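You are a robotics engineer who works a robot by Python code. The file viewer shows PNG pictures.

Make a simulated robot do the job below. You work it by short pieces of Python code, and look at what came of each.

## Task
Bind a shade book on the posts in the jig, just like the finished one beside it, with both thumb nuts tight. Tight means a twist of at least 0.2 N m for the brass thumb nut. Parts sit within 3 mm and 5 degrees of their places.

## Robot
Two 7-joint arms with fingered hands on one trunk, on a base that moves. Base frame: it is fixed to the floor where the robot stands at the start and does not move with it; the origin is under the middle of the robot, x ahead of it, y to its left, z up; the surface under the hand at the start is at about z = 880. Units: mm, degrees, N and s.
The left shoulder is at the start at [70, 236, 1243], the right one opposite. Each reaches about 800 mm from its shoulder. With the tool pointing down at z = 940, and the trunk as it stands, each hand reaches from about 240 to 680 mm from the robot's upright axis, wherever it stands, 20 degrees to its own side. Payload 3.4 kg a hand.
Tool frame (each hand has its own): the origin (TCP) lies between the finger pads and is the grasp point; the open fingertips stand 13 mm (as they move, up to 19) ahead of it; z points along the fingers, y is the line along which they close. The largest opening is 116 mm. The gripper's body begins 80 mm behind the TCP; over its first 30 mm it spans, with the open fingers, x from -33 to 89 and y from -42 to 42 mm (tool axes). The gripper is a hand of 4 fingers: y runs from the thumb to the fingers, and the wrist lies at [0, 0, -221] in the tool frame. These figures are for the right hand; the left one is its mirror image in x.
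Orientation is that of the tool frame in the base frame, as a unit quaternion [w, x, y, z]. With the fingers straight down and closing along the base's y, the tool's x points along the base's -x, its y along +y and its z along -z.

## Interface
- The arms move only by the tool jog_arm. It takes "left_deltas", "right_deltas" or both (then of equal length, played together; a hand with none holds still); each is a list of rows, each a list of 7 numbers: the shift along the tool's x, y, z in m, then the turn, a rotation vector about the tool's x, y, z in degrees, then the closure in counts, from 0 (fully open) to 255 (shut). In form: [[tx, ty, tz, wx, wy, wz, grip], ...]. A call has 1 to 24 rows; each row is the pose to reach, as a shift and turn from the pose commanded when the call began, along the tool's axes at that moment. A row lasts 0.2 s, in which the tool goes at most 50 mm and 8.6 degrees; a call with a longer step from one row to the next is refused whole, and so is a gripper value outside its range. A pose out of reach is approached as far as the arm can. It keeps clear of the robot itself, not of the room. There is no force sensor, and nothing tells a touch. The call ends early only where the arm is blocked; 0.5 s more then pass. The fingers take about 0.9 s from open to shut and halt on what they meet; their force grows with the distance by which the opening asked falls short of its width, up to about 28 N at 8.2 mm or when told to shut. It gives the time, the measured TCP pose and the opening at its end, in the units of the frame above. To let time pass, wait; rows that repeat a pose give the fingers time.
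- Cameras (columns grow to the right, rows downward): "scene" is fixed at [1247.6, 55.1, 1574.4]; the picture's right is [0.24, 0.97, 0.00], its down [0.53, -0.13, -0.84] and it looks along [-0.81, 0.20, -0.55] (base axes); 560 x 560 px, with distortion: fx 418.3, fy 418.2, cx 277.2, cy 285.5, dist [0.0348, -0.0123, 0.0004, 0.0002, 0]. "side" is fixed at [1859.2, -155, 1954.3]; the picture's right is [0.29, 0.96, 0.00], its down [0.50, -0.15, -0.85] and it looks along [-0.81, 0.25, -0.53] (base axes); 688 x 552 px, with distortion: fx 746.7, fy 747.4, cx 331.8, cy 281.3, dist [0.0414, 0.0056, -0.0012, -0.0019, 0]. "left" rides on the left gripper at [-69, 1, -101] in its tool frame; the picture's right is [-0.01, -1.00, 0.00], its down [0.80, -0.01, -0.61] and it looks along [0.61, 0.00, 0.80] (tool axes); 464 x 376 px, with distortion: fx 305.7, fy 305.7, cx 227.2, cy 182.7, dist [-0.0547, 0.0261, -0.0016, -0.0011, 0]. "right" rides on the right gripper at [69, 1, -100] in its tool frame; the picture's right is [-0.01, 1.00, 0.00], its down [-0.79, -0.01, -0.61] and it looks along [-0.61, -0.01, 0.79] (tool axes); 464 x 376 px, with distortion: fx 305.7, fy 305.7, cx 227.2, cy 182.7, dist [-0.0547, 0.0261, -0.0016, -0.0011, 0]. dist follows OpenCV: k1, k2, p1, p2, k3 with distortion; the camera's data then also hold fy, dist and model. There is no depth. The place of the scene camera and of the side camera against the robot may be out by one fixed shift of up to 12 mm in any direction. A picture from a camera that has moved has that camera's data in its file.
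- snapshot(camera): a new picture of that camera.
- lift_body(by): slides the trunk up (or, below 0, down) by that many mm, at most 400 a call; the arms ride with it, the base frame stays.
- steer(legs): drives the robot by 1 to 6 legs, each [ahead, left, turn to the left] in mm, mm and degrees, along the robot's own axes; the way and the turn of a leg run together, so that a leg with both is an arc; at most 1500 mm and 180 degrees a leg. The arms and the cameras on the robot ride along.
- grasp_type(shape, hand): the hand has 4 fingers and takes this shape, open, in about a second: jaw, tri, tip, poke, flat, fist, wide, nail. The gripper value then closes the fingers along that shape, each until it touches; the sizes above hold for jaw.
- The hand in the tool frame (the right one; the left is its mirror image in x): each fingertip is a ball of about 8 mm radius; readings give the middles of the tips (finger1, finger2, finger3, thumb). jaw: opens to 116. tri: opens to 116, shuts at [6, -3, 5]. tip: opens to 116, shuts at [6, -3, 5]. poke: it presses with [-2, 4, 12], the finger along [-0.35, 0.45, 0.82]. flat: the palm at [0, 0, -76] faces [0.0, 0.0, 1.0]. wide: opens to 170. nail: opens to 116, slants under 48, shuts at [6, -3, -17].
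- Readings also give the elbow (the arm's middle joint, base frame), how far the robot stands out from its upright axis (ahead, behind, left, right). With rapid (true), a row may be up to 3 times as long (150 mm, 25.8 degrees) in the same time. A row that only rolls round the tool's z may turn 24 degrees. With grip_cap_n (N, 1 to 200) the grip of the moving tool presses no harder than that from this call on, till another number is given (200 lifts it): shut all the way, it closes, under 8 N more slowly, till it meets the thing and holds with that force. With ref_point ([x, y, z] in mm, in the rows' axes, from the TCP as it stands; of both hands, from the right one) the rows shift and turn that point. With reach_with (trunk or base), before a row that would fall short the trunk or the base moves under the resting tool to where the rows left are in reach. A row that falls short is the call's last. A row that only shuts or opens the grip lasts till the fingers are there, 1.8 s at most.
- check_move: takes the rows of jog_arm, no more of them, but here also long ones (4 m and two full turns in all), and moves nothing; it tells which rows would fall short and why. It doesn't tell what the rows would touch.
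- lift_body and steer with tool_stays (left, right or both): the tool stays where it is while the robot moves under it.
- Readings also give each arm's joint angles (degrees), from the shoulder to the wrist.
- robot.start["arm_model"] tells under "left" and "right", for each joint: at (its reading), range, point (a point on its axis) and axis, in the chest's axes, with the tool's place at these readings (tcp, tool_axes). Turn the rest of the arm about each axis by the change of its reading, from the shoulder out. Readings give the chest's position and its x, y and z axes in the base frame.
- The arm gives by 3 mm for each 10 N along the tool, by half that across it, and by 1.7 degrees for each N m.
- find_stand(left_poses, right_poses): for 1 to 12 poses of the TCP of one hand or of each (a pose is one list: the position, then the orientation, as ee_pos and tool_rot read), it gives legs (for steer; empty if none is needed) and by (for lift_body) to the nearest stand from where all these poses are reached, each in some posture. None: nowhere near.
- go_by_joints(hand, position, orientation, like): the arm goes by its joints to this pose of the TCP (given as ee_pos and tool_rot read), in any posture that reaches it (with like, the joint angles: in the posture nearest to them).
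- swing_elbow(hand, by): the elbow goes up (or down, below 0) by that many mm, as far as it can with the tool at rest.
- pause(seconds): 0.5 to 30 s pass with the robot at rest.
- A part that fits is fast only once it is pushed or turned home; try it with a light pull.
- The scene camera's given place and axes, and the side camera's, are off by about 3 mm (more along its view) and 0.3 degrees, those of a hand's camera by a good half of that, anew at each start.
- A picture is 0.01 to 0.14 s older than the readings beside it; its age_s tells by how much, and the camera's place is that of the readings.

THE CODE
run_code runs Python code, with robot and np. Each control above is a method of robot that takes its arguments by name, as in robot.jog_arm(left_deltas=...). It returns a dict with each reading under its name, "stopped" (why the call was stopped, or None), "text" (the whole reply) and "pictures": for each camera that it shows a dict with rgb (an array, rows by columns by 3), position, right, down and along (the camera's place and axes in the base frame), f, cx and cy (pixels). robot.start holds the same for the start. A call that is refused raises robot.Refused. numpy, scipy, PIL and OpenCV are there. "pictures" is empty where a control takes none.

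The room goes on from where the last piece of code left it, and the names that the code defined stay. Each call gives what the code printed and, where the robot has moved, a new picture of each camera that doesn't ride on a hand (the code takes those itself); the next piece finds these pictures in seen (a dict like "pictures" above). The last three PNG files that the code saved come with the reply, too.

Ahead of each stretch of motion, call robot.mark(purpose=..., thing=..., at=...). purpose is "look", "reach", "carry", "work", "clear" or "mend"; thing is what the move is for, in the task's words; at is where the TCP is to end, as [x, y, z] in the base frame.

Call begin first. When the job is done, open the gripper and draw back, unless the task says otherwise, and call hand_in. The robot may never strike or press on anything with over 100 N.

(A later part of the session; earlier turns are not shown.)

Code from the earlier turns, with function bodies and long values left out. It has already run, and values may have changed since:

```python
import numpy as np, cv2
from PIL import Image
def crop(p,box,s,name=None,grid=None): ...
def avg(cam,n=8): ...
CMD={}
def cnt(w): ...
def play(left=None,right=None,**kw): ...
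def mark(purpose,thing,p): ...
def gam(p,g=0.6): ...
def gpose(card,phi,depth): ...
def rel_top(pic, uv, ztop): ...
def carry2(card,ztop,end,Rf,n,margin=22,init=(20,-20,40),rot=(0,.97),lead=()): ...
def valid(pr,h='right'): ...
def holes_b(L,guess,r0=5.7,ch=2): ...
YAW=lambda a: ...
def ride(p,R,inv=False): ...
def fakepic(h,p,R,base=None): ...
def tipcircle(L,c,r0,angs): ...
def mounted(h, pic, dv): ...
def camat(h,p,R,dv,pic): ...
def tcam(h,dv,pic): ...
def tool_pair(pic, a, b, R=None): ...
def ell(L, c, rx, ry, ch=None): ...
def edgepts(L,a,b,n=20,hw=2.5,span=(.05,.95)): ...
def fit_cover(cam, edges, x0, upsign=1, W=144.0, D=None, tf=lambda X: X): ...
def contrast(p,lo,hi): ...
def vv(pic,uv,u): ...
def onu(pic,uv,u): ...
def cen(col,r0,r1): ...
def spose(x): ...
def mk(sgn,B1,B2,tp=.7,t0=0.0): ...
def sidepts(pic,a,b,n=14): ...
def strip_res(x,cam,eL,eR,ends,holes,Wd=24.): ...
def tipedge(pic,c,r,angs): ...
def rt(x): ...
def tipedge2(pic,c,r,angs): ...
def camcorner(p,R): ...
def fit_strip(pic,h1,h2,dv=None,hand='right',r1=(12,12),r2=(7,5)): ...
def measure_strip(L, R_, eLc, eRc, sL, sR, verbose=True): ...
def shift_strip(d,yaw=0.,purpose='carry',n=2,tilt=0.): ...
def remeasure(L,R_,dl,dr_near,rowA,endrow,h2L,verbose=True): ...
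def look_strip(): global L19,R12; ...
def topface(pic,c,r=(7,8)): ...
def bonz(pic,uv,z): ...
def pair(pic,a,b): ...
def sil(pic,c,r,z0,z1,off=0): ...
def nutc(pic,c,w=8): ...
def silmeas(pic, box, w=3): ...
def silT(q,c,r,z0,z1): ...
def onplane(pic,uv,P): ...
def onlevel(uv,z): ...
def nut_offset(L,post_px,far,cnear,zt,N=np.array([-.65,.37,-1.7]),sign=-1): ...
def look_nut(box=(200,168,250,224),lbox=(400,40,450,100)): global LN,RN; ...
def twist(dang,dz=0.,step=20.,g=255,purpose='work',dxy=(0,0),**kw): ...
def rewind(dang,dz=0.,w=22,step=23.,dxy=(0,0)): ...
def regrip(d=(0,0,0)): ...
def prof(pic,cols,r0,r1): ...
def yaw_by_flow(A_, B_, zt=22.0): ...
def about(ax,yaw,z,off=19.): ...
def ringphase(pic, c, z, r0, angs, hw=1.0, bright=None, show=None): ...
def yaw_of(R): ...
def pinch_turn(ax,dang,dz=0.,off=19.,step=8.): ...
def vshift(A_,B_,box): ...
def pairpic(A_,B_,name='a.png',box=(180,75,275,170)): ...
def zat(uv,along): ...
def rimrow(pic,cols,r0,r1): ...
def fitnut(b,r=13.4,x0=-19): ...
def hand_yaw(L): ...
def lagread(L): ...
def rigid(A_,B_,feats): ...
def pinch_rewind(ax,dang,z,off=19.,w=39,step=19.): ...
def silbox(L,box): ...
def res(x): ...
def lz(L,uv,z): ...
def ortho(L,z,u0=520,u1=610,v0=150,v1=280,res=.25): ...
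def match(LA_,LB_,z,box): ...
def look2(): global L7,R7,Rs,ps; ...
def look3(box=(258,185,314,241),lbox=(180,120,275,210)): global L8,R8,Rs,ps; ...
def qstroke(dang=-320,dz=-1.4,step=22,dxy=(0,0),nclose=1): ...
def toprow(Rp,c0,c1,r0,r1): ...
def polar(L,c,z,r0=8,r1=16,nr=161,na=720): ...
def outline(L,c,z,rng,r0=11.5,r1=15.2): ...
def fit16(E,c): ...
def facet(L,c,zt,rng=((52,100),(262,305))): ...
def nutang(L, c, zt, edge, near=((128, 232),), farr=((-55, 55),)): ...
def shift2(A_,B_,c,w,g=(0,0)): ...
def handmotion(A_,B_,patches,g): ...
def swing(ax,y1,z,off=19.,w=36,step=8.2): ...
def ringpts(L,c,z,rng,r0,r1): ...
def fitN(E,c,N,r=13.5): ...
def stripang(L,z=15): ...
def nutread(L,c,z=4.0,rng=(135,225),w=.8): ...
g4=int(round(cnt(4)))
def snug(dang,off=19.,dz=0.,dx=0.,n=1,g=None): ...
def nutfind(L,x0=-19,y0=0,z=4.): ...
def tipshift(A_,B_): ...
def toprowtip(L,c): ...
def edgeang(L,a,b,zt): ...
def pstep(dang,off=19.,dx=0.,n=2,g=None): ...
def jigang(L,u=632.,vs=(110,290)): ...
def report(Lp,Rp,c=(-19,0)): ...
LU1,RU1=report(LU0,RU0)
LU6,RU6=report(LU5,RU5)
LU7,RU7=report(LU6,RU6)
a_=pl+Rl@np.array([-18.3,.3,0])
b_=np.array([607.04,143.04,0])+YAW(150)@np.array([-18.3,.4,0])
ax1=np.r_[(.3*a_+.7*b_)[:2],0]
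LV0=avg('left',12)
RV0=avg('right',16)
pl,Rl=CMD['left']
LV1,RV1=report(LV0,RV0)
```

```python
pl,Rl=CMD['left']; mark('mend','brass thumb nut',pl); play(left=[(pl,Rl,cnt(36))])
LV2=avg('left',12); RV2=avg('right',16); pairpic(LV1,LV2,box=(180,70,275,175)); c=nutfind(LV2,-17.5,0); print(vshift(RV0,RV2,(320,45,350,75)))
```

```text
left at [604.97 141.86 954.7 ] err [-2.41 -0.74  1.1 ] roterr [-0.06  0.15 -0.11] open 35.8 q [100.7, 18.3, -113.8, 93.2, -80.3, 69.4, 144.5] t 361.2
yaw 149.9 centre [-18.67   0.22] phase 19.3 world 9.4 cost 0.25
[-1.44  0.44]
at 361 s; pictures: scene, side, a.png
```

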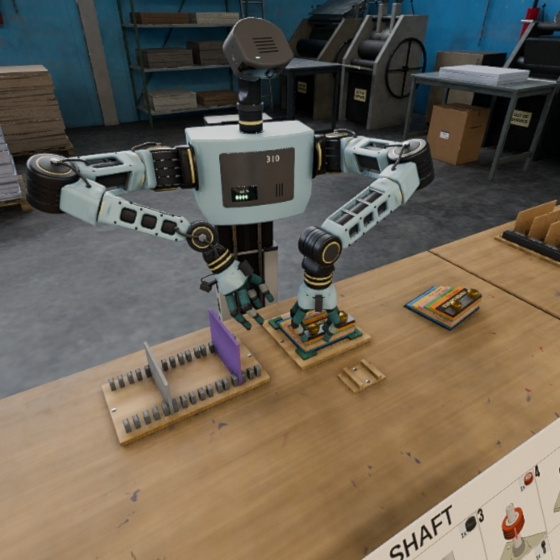

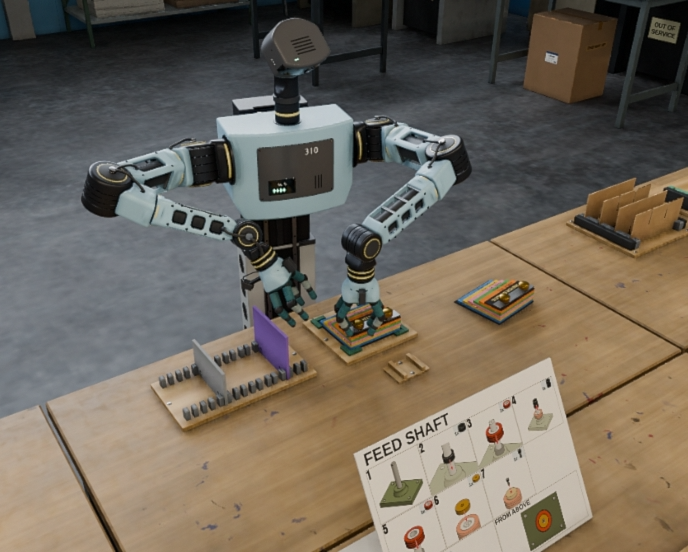

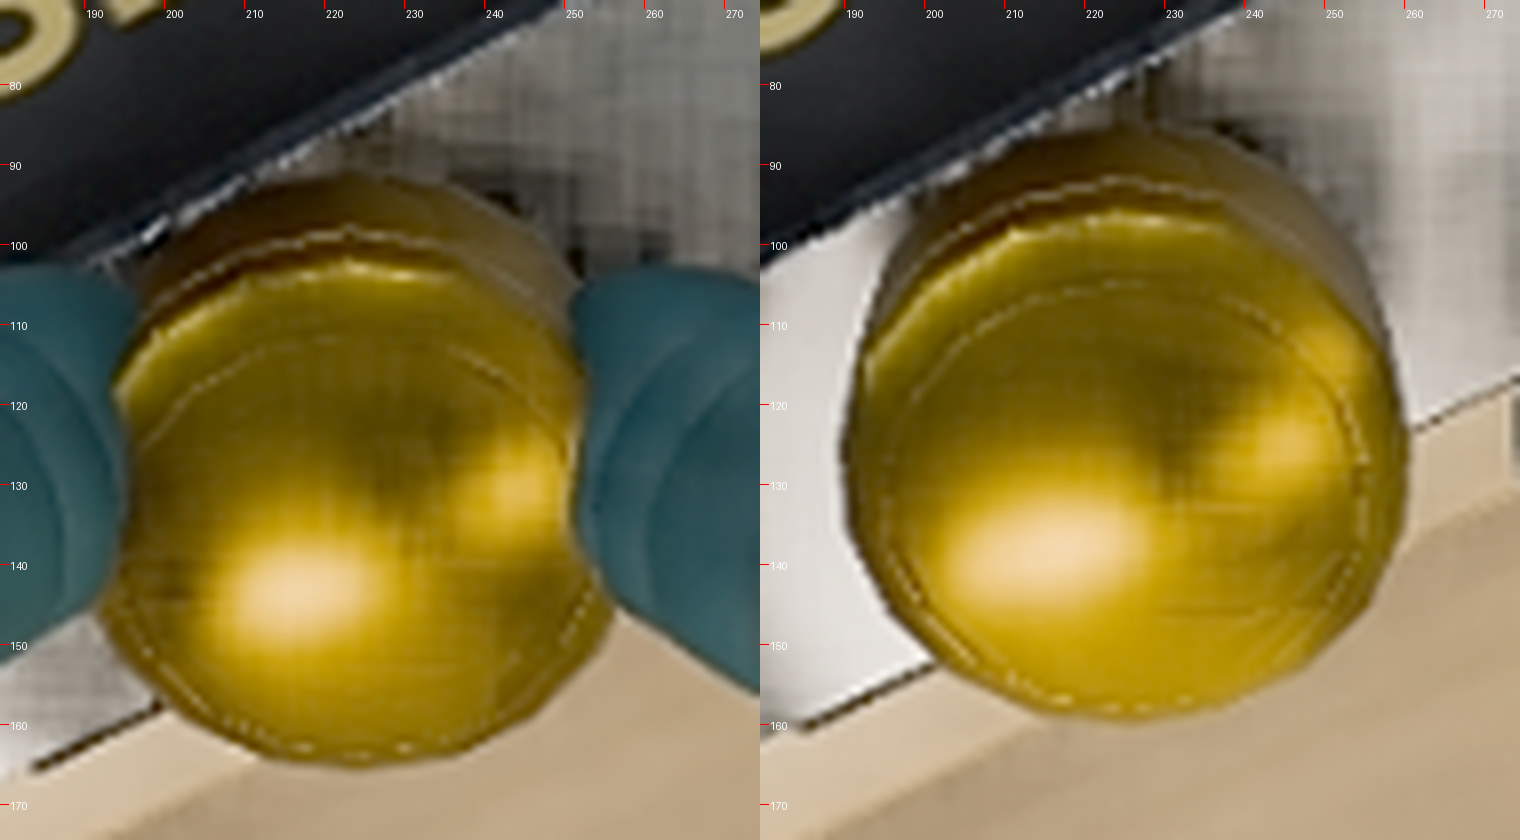

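```python
pl,Rl=CMD['left']; a_=pl+Rl@np.array([-18.67,.22,0]); print(a_)
ax1=np.r_[a_[:2],0]+np.array([-.1,.2,0])
swing(ax1,115,953.5,off=19.2)
LV3=avg('left',12); RV3=avg('right',16); pairpic(LV2,LV3,box=(180,70,275,170)); c=nutfind(LV3,-19,0)
```

```text
[591.1  151.75 953.6 ]
left at [596.38 133.91 953.3 ] err [-2.72 -0.64 -0.2 ] roterr [ 0.32  0.02 -0.06] open 35.8 q [99.0, 17.1, -112.5, 93.1, -82.1, 70.1, 111.8] t 363.0
yaw 115.1 centre [-18.6   -0.08] phase 6.3 world 11.3 cost 0.13
at 363 s; pictures: scene, side, a.png
```

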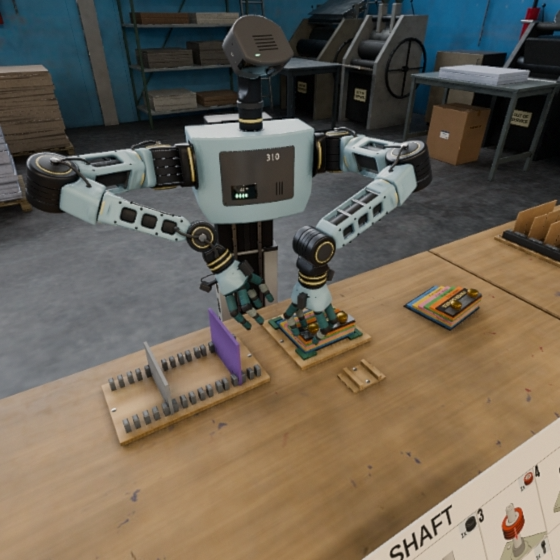

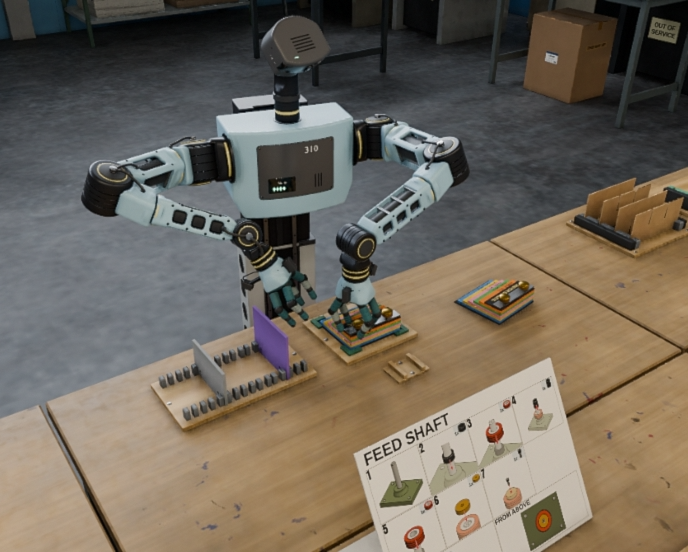

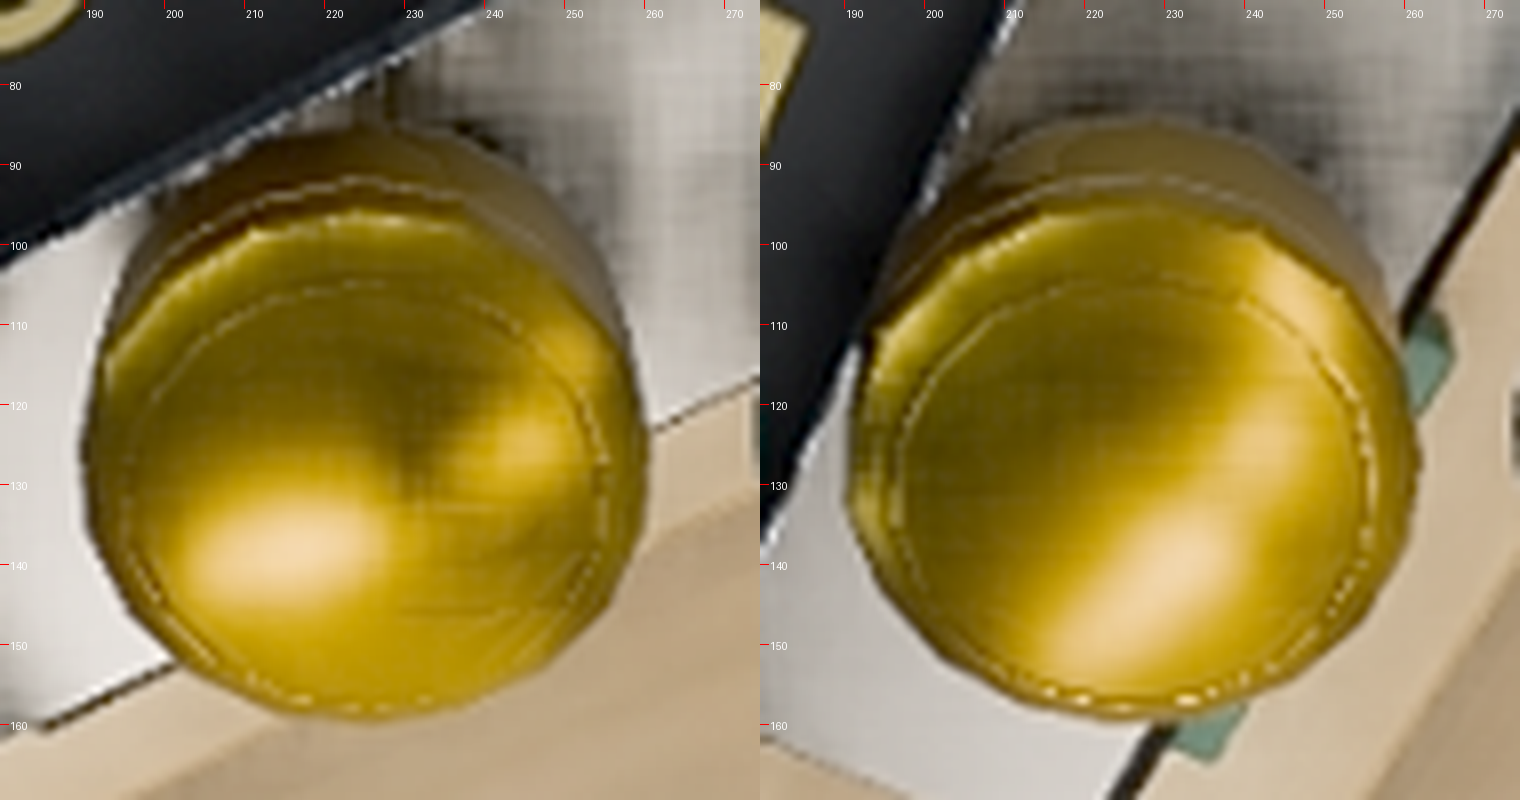

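```python
pl,Rl=CMD['left']; p1=pl+Rl@np.array([.8,0,0]); mark('work','brass thumb nut',p1); play(left=[(p1,Rl,cnt(33)),(p1,Rl,g4)])
LV4,RV4=report(LV3,RV3)
```

```text
left at [596.46 132.43 952.3 ] err [-2.99 -1.4  -1.2 ] roterr [0.15 0.17 0.09] open 20.6 q [98.8, 17.1, -112.4, 92.8, -82.0, 70.0, 111.5] t 364.8
[[-19.1, 18.0, 3.6], [19.3, 5.0, -1.3], [19.2, -4.6, 1.0], [-17.8, -17.3, 2.9]]
book [ 0.16 -0.36]
lag 0.09 0.09 err in tool [-0.66  2.44  1.49]
yaw 115.1 centre [-19.23   0.36] phase 3.1 world 8.0 cost 0.19
thumb row 104.96 finger row 102.57
at 365 s; pictures: scene, side, a.png
```

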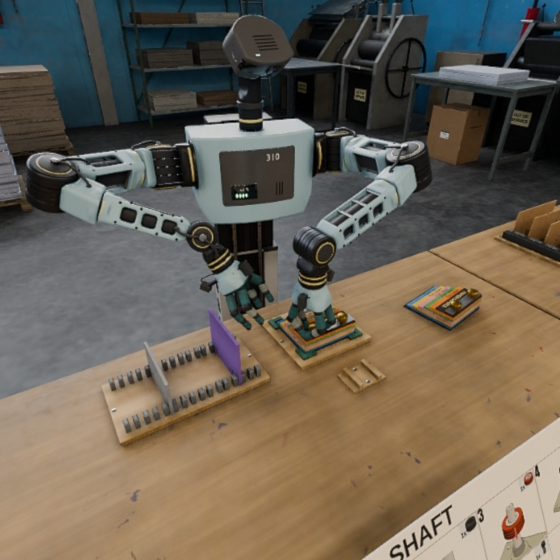

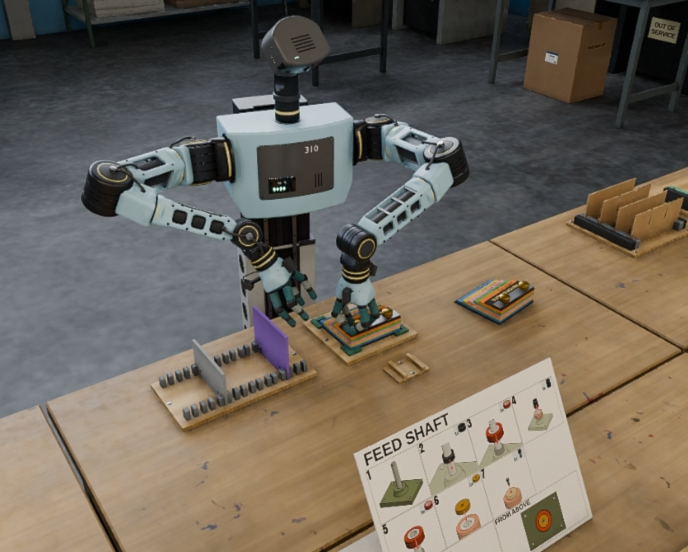

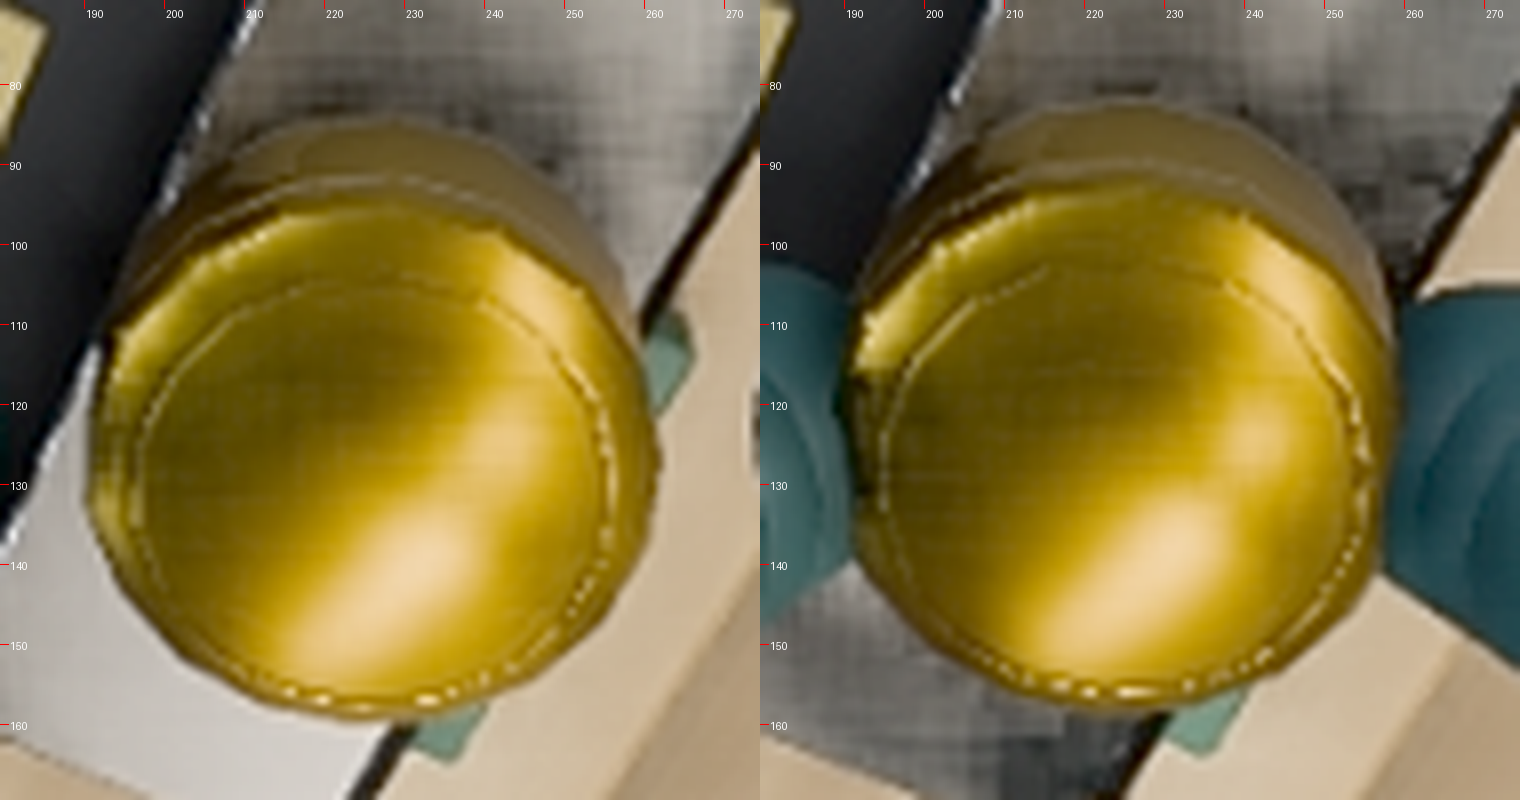

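```python
snug(-15,off=19.,dx=0.,n=1)
LV5,RV5=report(LV4,RV4)
```

```text
left at [591.67 131.48 954.3 ] err [-3.04 -0.85  0.8 ] roterr [-0.06  0.41  0.58] open 20.5 q [98.3, 17.2, -111.5, 93.6, -82.7, 70.5, 97.9] t 365.5
[[-19.1, 18.0, 3.6], [19.3, 5.0, -1.3], [19.2, -4.6, 1.0], [-18.9, -16.9, 3.1]]
book [0.74 0.2 ]
lag 0.58 0.58 err in tool [0.26 2.58 0.01]
yaw 100.6 centre [-18.66   0.68] phase 10.2 world 9.6 cost 0.25
thumb row 95.8 finger row 102.51
at 366 s; pictures: scene, side, a.png
```

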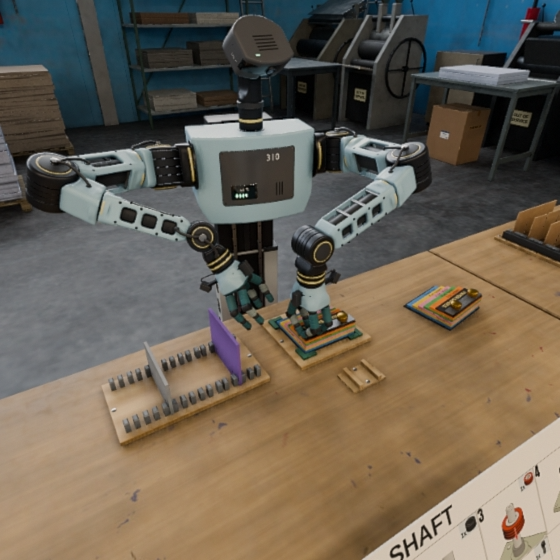

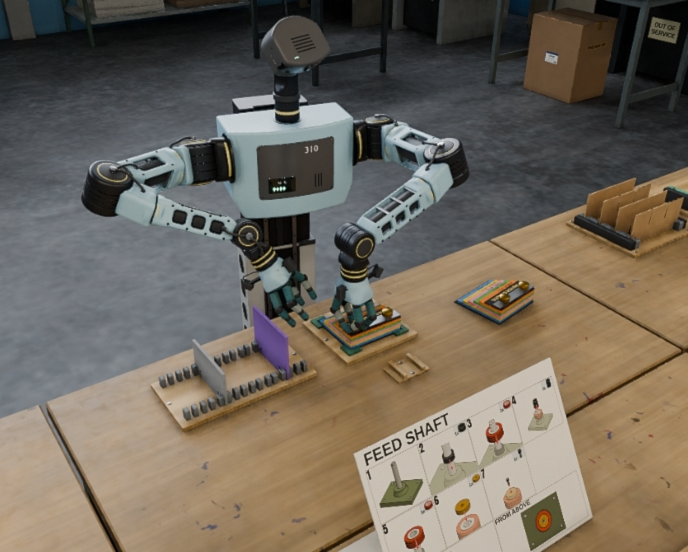

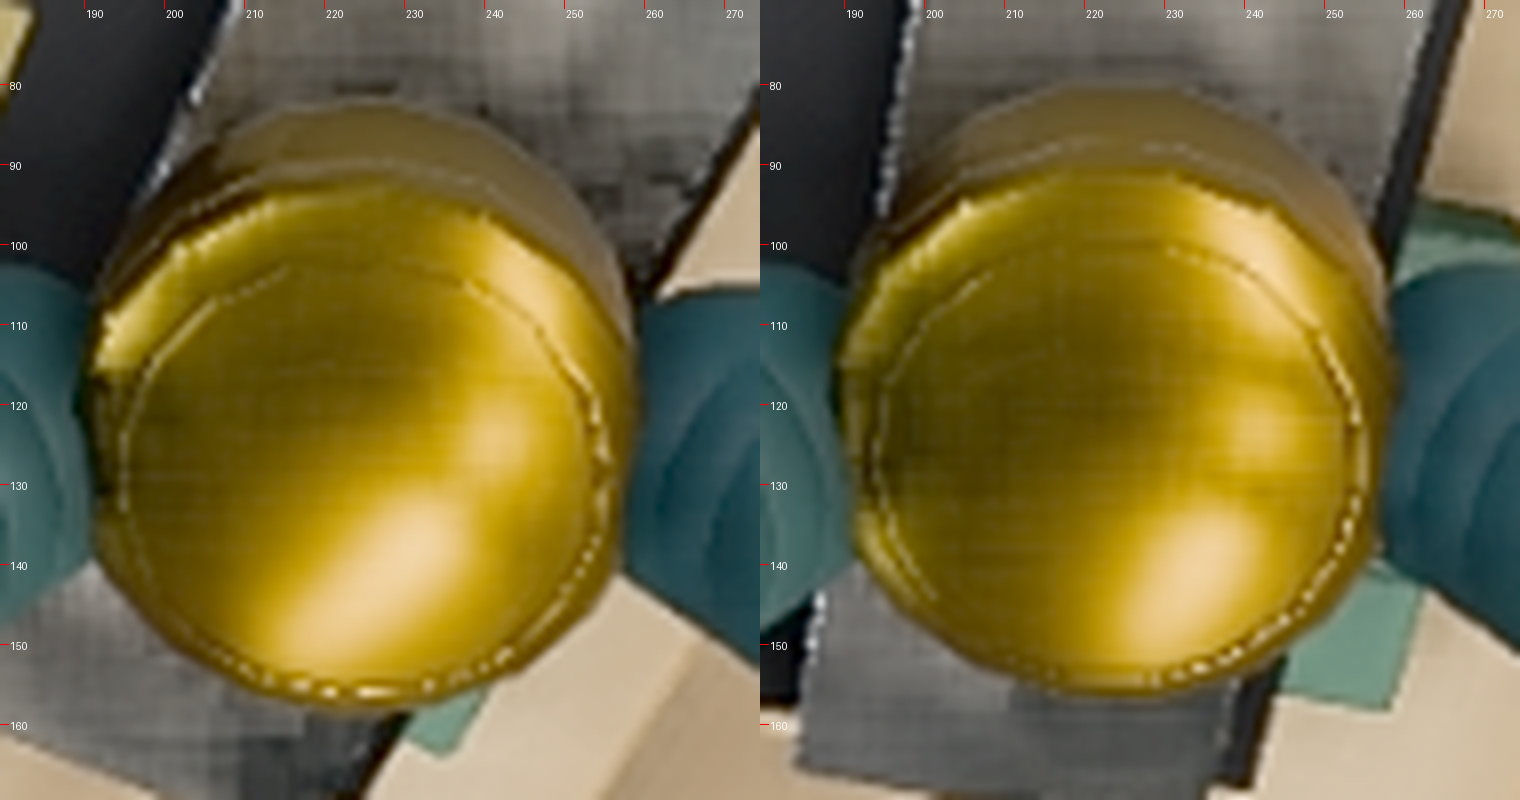

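```python
nutread(LV5,(-20.1,.6))
snug(-13,off=19.7,dx=-.4,n=1)
LV6,RV6=report(LV5,RV5,c=(-19.5,.5))
```

```text
yaw 100.6 centre [-20.23   0.69] phase 11.9 world 11.3 cost 0.32
left at [588.21 130.75 953.9 ] err [-2.07 -1.71  0.4 ] roterr [0.19 0.13 0.32] open 20.4 q [98.1, 17.4, -111.0, 94.6, -83.4, 71.0, 85.8] t 366.3
[[-19.1, 18.0, 3.6], [19.3, 5.0, -1.3], [19.2, -4.6, 1.0], [-19.4, -17.6, 3.5]]
book [0.76 0.66]
lag 0.55 0.32 err in tool [1.13 2.36 0.16]
yaw 87.5 centre [-18.21   0.8 ] phase 7.5 world 20.0 cost 0.13
thumb row 101.62 finger row 102.41
at 366 s; pictures: scene, side, a.png
```

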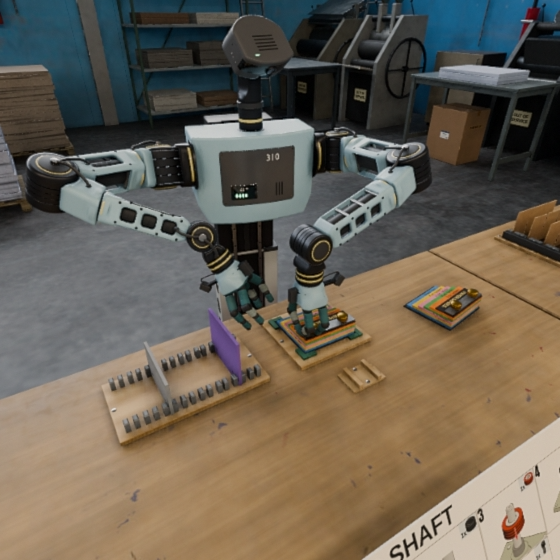

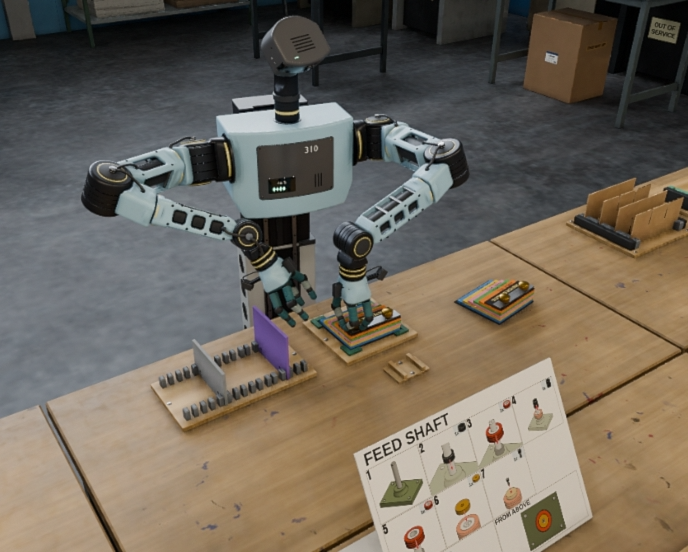

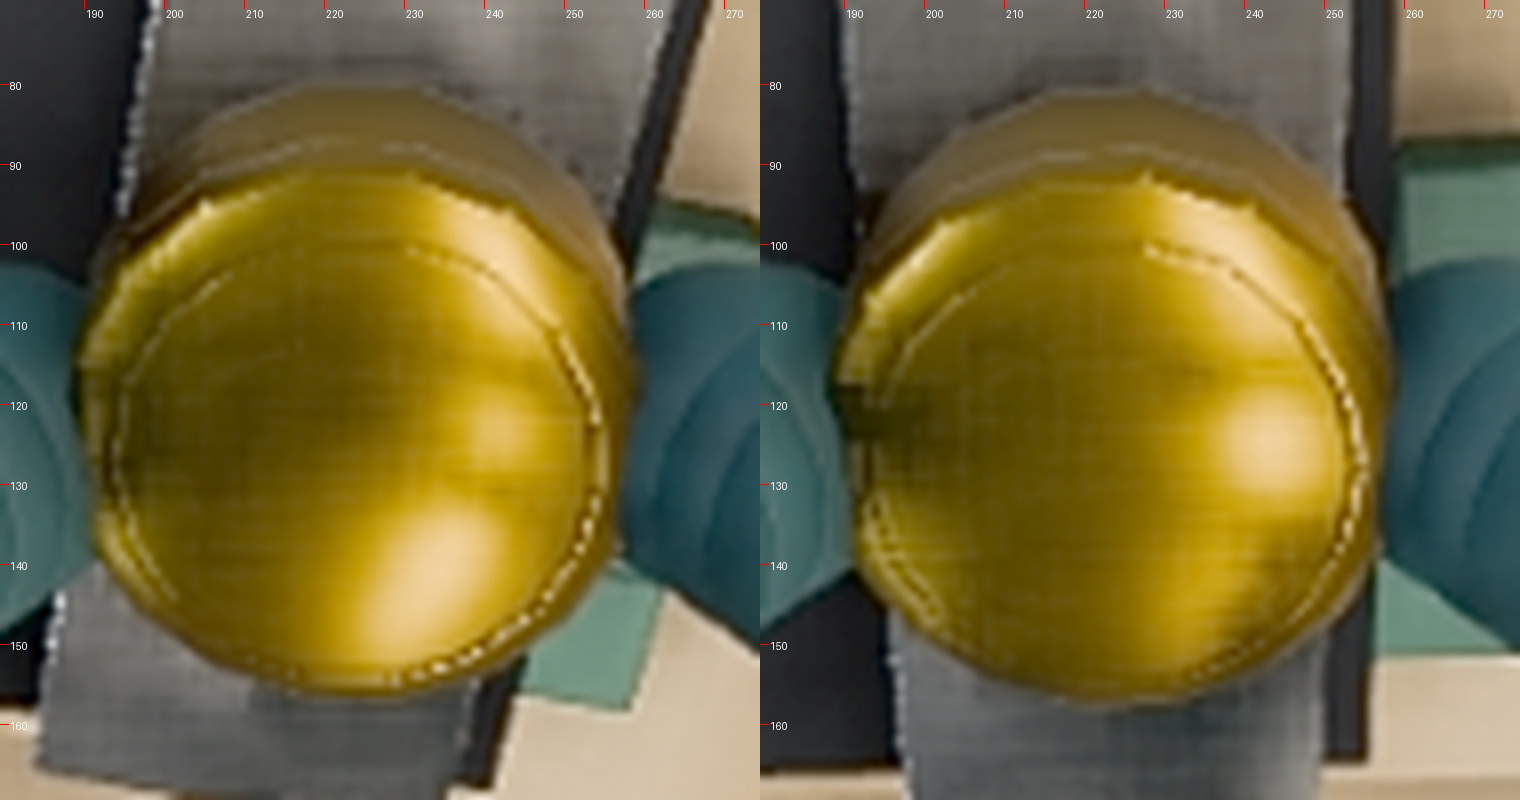

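```python
L7,R7=report(LV6,RV6,(-19.9,0.8))
Image.fromarray(gam(L7) if isinstance(gam(L7),np.ndarray) else np.array(gam(L7))).resize((928,752)).save('b.png') if False else None
crop(gam(L7),(0,0,464,376),2,'b.png')
crop(gam(R7),(0,0,464,376),2,'c.png')
```

```text
[[-19.1, 18.0, 3.6], [19.3, 5.0, -1.3], [19.2, -4.6, 1.0], [-19.4, -17.6, 3.5]]
book [ 0. -0.]
lag 0.55 0.32 err in tool [1.13 2.36 0.16]
yaw 87.5 centre [-18.19   0.82] phase 7.6 world 0.0 cost 0.11
thumb row 101.65 finger row 102.4
at 366 s; pictures: a.png, b.png, c.png
```

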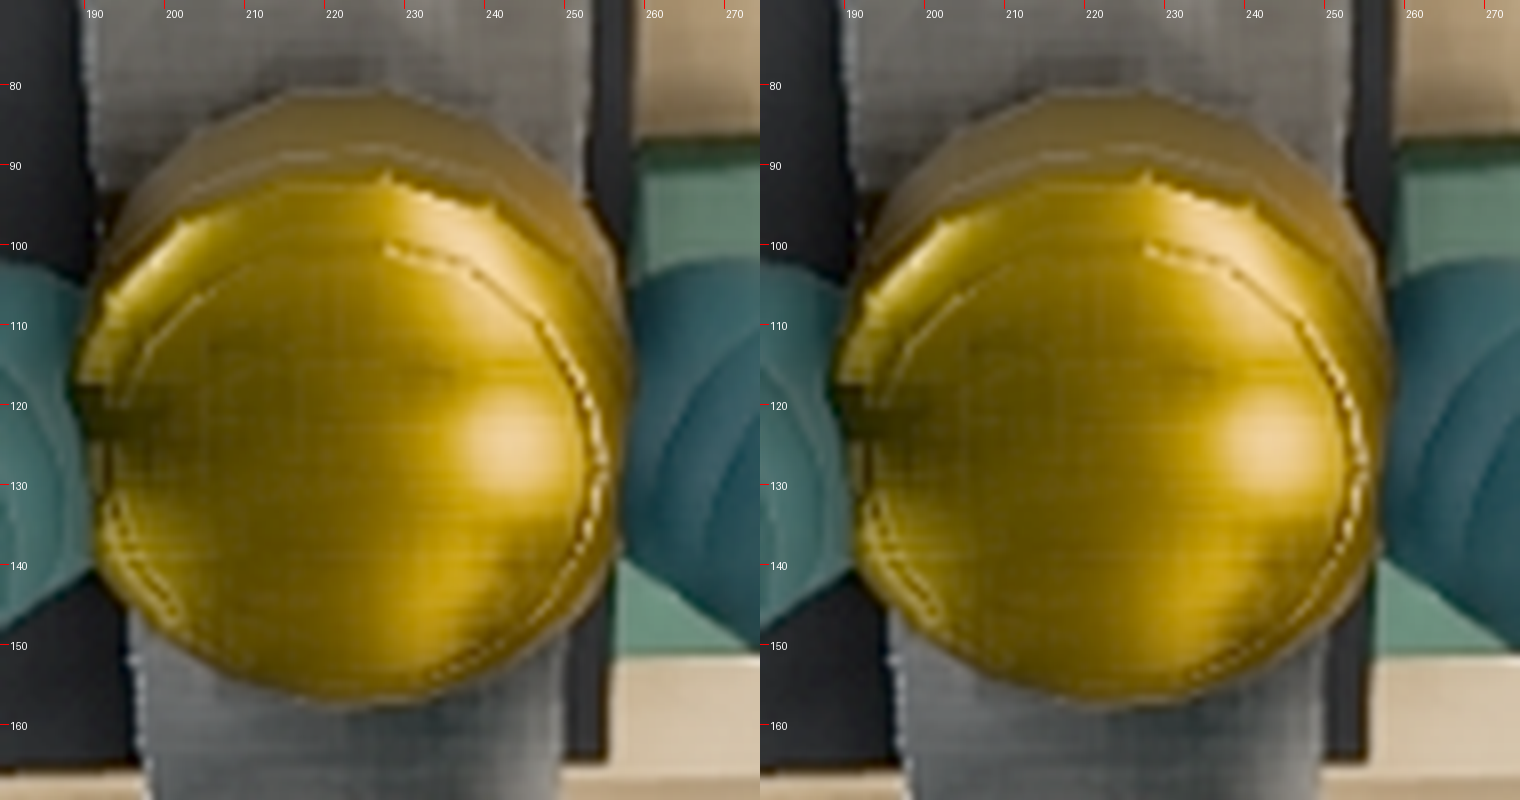

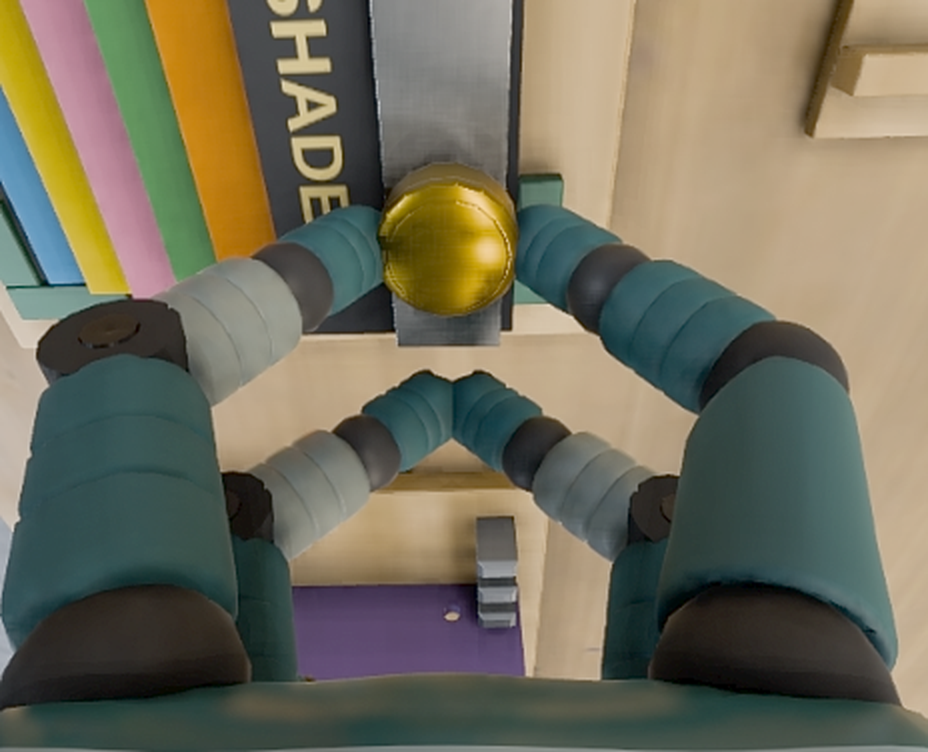

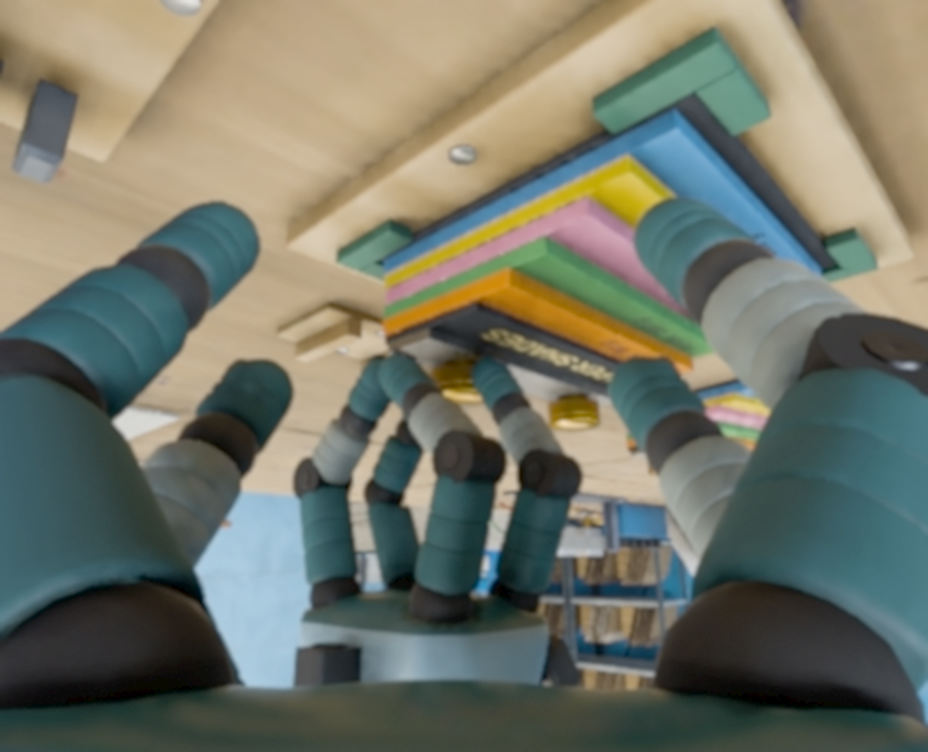

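```python
snug(-12)
L8,R8=report(L7,R7,(-19.5,0.8))
crop(gam(L8),(0,0,464,376),2,'b.png')
```

```text
left at [583.62 130.79 955.4 ] err [-2.74 -2.29  1.9 ] roterr [-0.01  0.26  0.37] open 20.0 q [97.8, 17.8, -110.4, 95.4, -83.8, 71.4, 74.5] t 366.9
[[-19.1, 18.0, 3.6], [19.3, 5.0, -1.3], [19.2, -4.6, 1.0], [-18.9, -15.5, 3.3]]
book [-2.76  2.81]
lag 0.54 0.37 err in tool [ 3.36  2.21 -1.16]
yaw 75.5 centre [-21.87   0.8 ] phase 17.1 world 1.6 cost 0.16
thumb row 104.26 finger row 102.48
at 367 s; pictures: scene, side, a.png, b.png
```

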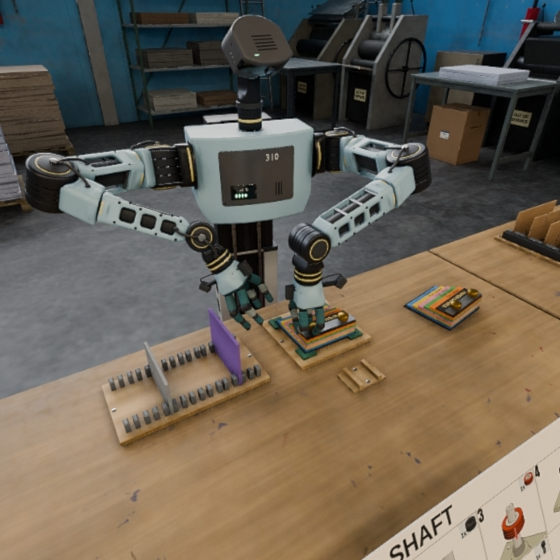

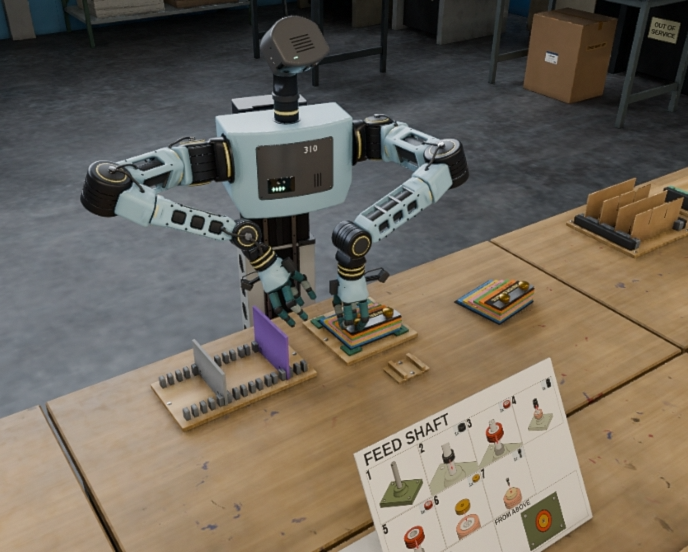

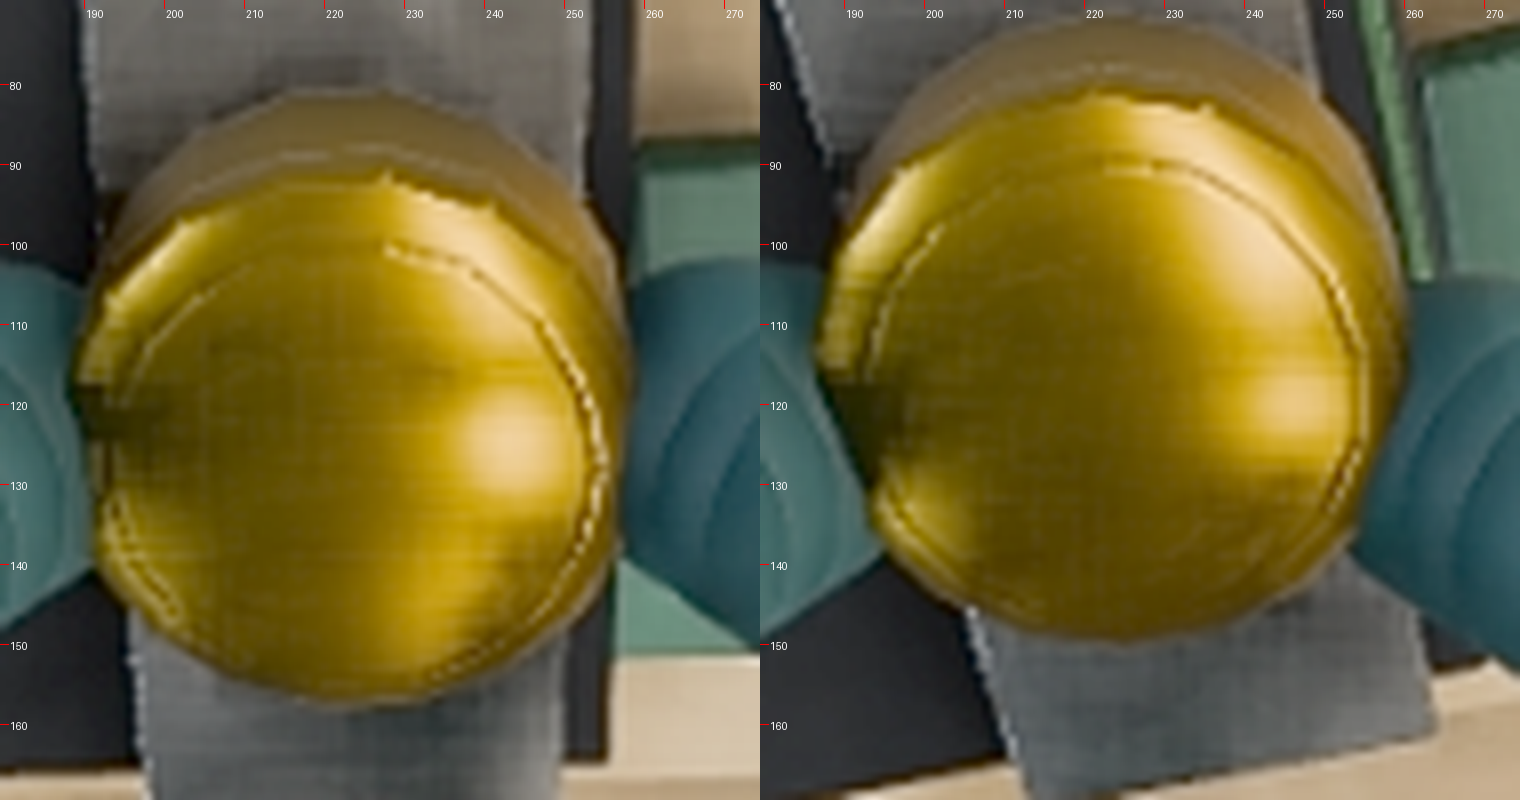

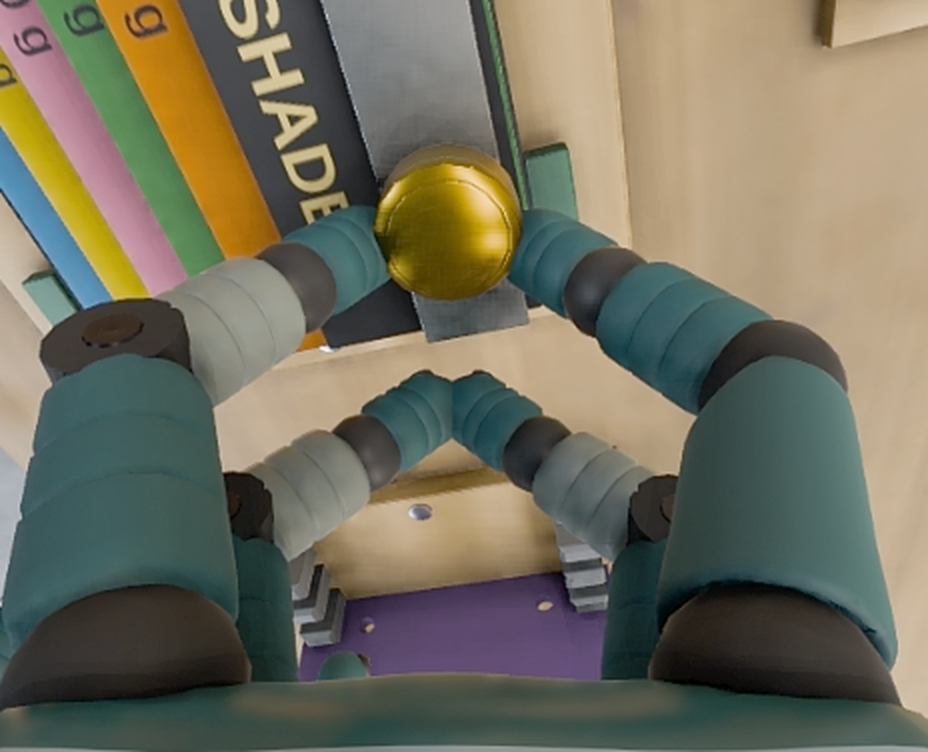

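```python
a=crop(gam(R7),(150,10,400,230),3,None); b=crop(gam(R8),(150,10,400,230),3,None)
im=Image.new('RGB',(a.width*2,a.height)); im.paste(a,(0,0)); im.paste(b,(a.width,0)); im.save('a.png')
a=crop(gam(L7),(150,0,330,190),4,None); b=crop(gam(L8),(150,0,330,190),4,None)
im=Image.new('RGB',(a.width*2,a.height)); im.paste(a,(0,0)); im.paste(b,(a.width,0)); im.save('b.png')
```

```text
at 367 s; pictures: a.png, b.png
```

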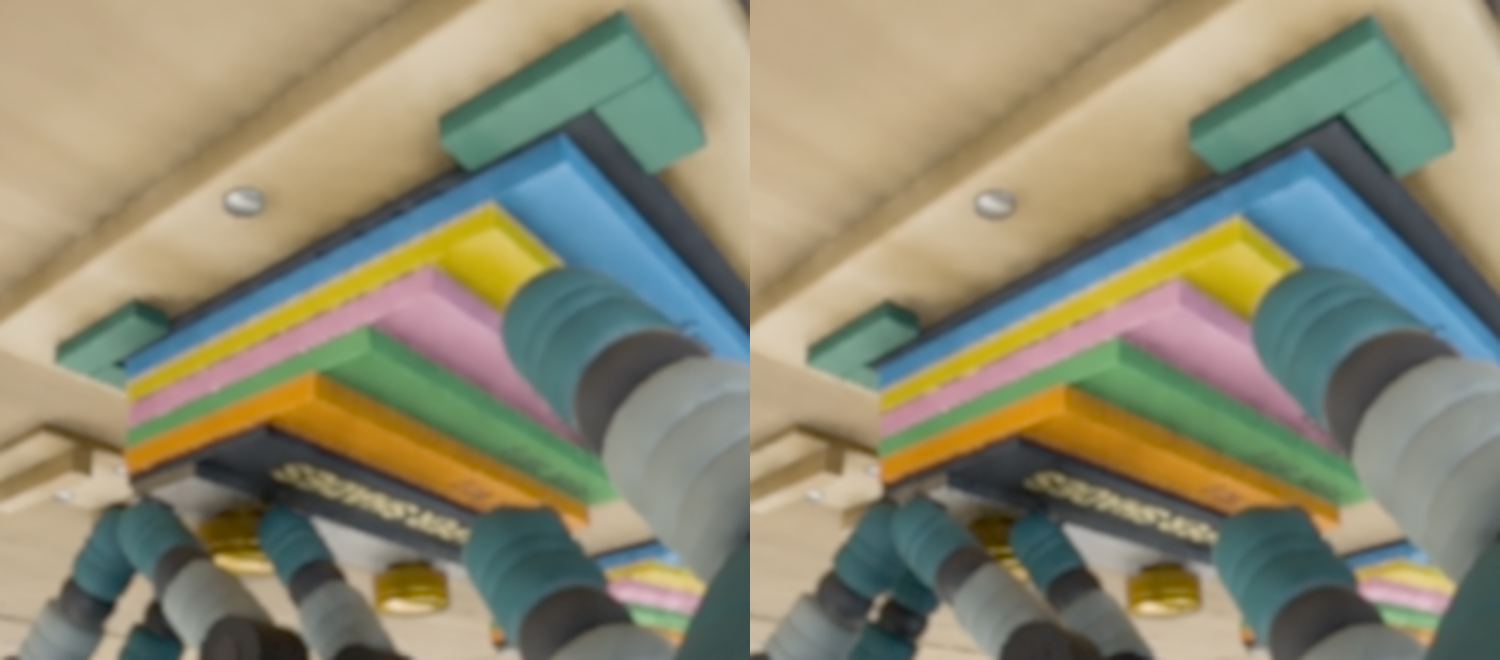

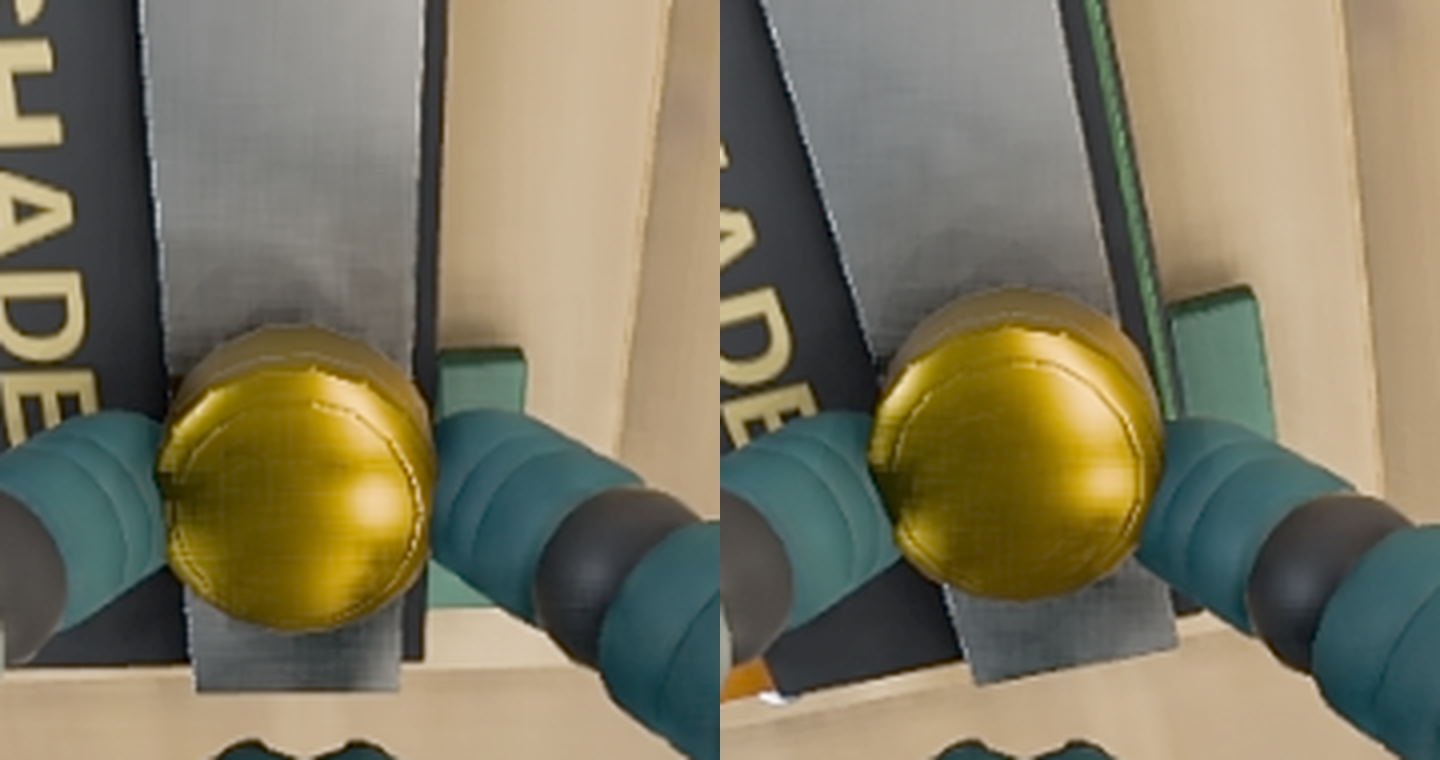

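```python
p,R=CMD['left']
mark('clear','brass thumb nut',p)
play(left=[(p,R,cnt(38))])
L9=avg('left',12); R9=avg('right',16)
print('book',vshift(R7,R9,(320,45,350,75)),vshift(R8,R9,(320,45,350,75)))
a=crop(gam(R7),(150,10,400,230),3,None); b=crop(gam(R9),(150,10,400,230),3,None)
im=Image.new('RGB',(a.width*2,a.height)); im.paste(a,(0,0)); im.paste(b,(a.width,0)); im.save('a.png')
a=crop(gam(L8),(0,0,464,376),2,None,grid=20); b=crop(gam(L9),(0,0,464,376),2,None,grid=20)
im=Image.new('RGB',(a.width*2,a.height)); im.paste(a,(0,0)); im.paste(b,(a.width,0)); im.save('b.png')
lagread(L9); nutfind(L9,-19.5,0)
```

```text
left at [584.26 130.8  956.5 ] err [-2.11 -2.28  3.  ] roterr [0.09 0.31 0.21] open 37.7 q [97.8, 17.7, -110.5, 95.3, -83.8, 71.6, 74.2] t 368.6
book [-1.36 -0.21] [ 1.13 -2.33]
lag 0.24 0.21 err in tool [ 1.88  0.81 -1.58]
yaw 75.2 centre [-20.82   0.75] phase 15.6 world 0.4 cost 0.44
at 369 s; pictures: scene, side, a.png, b.png
```

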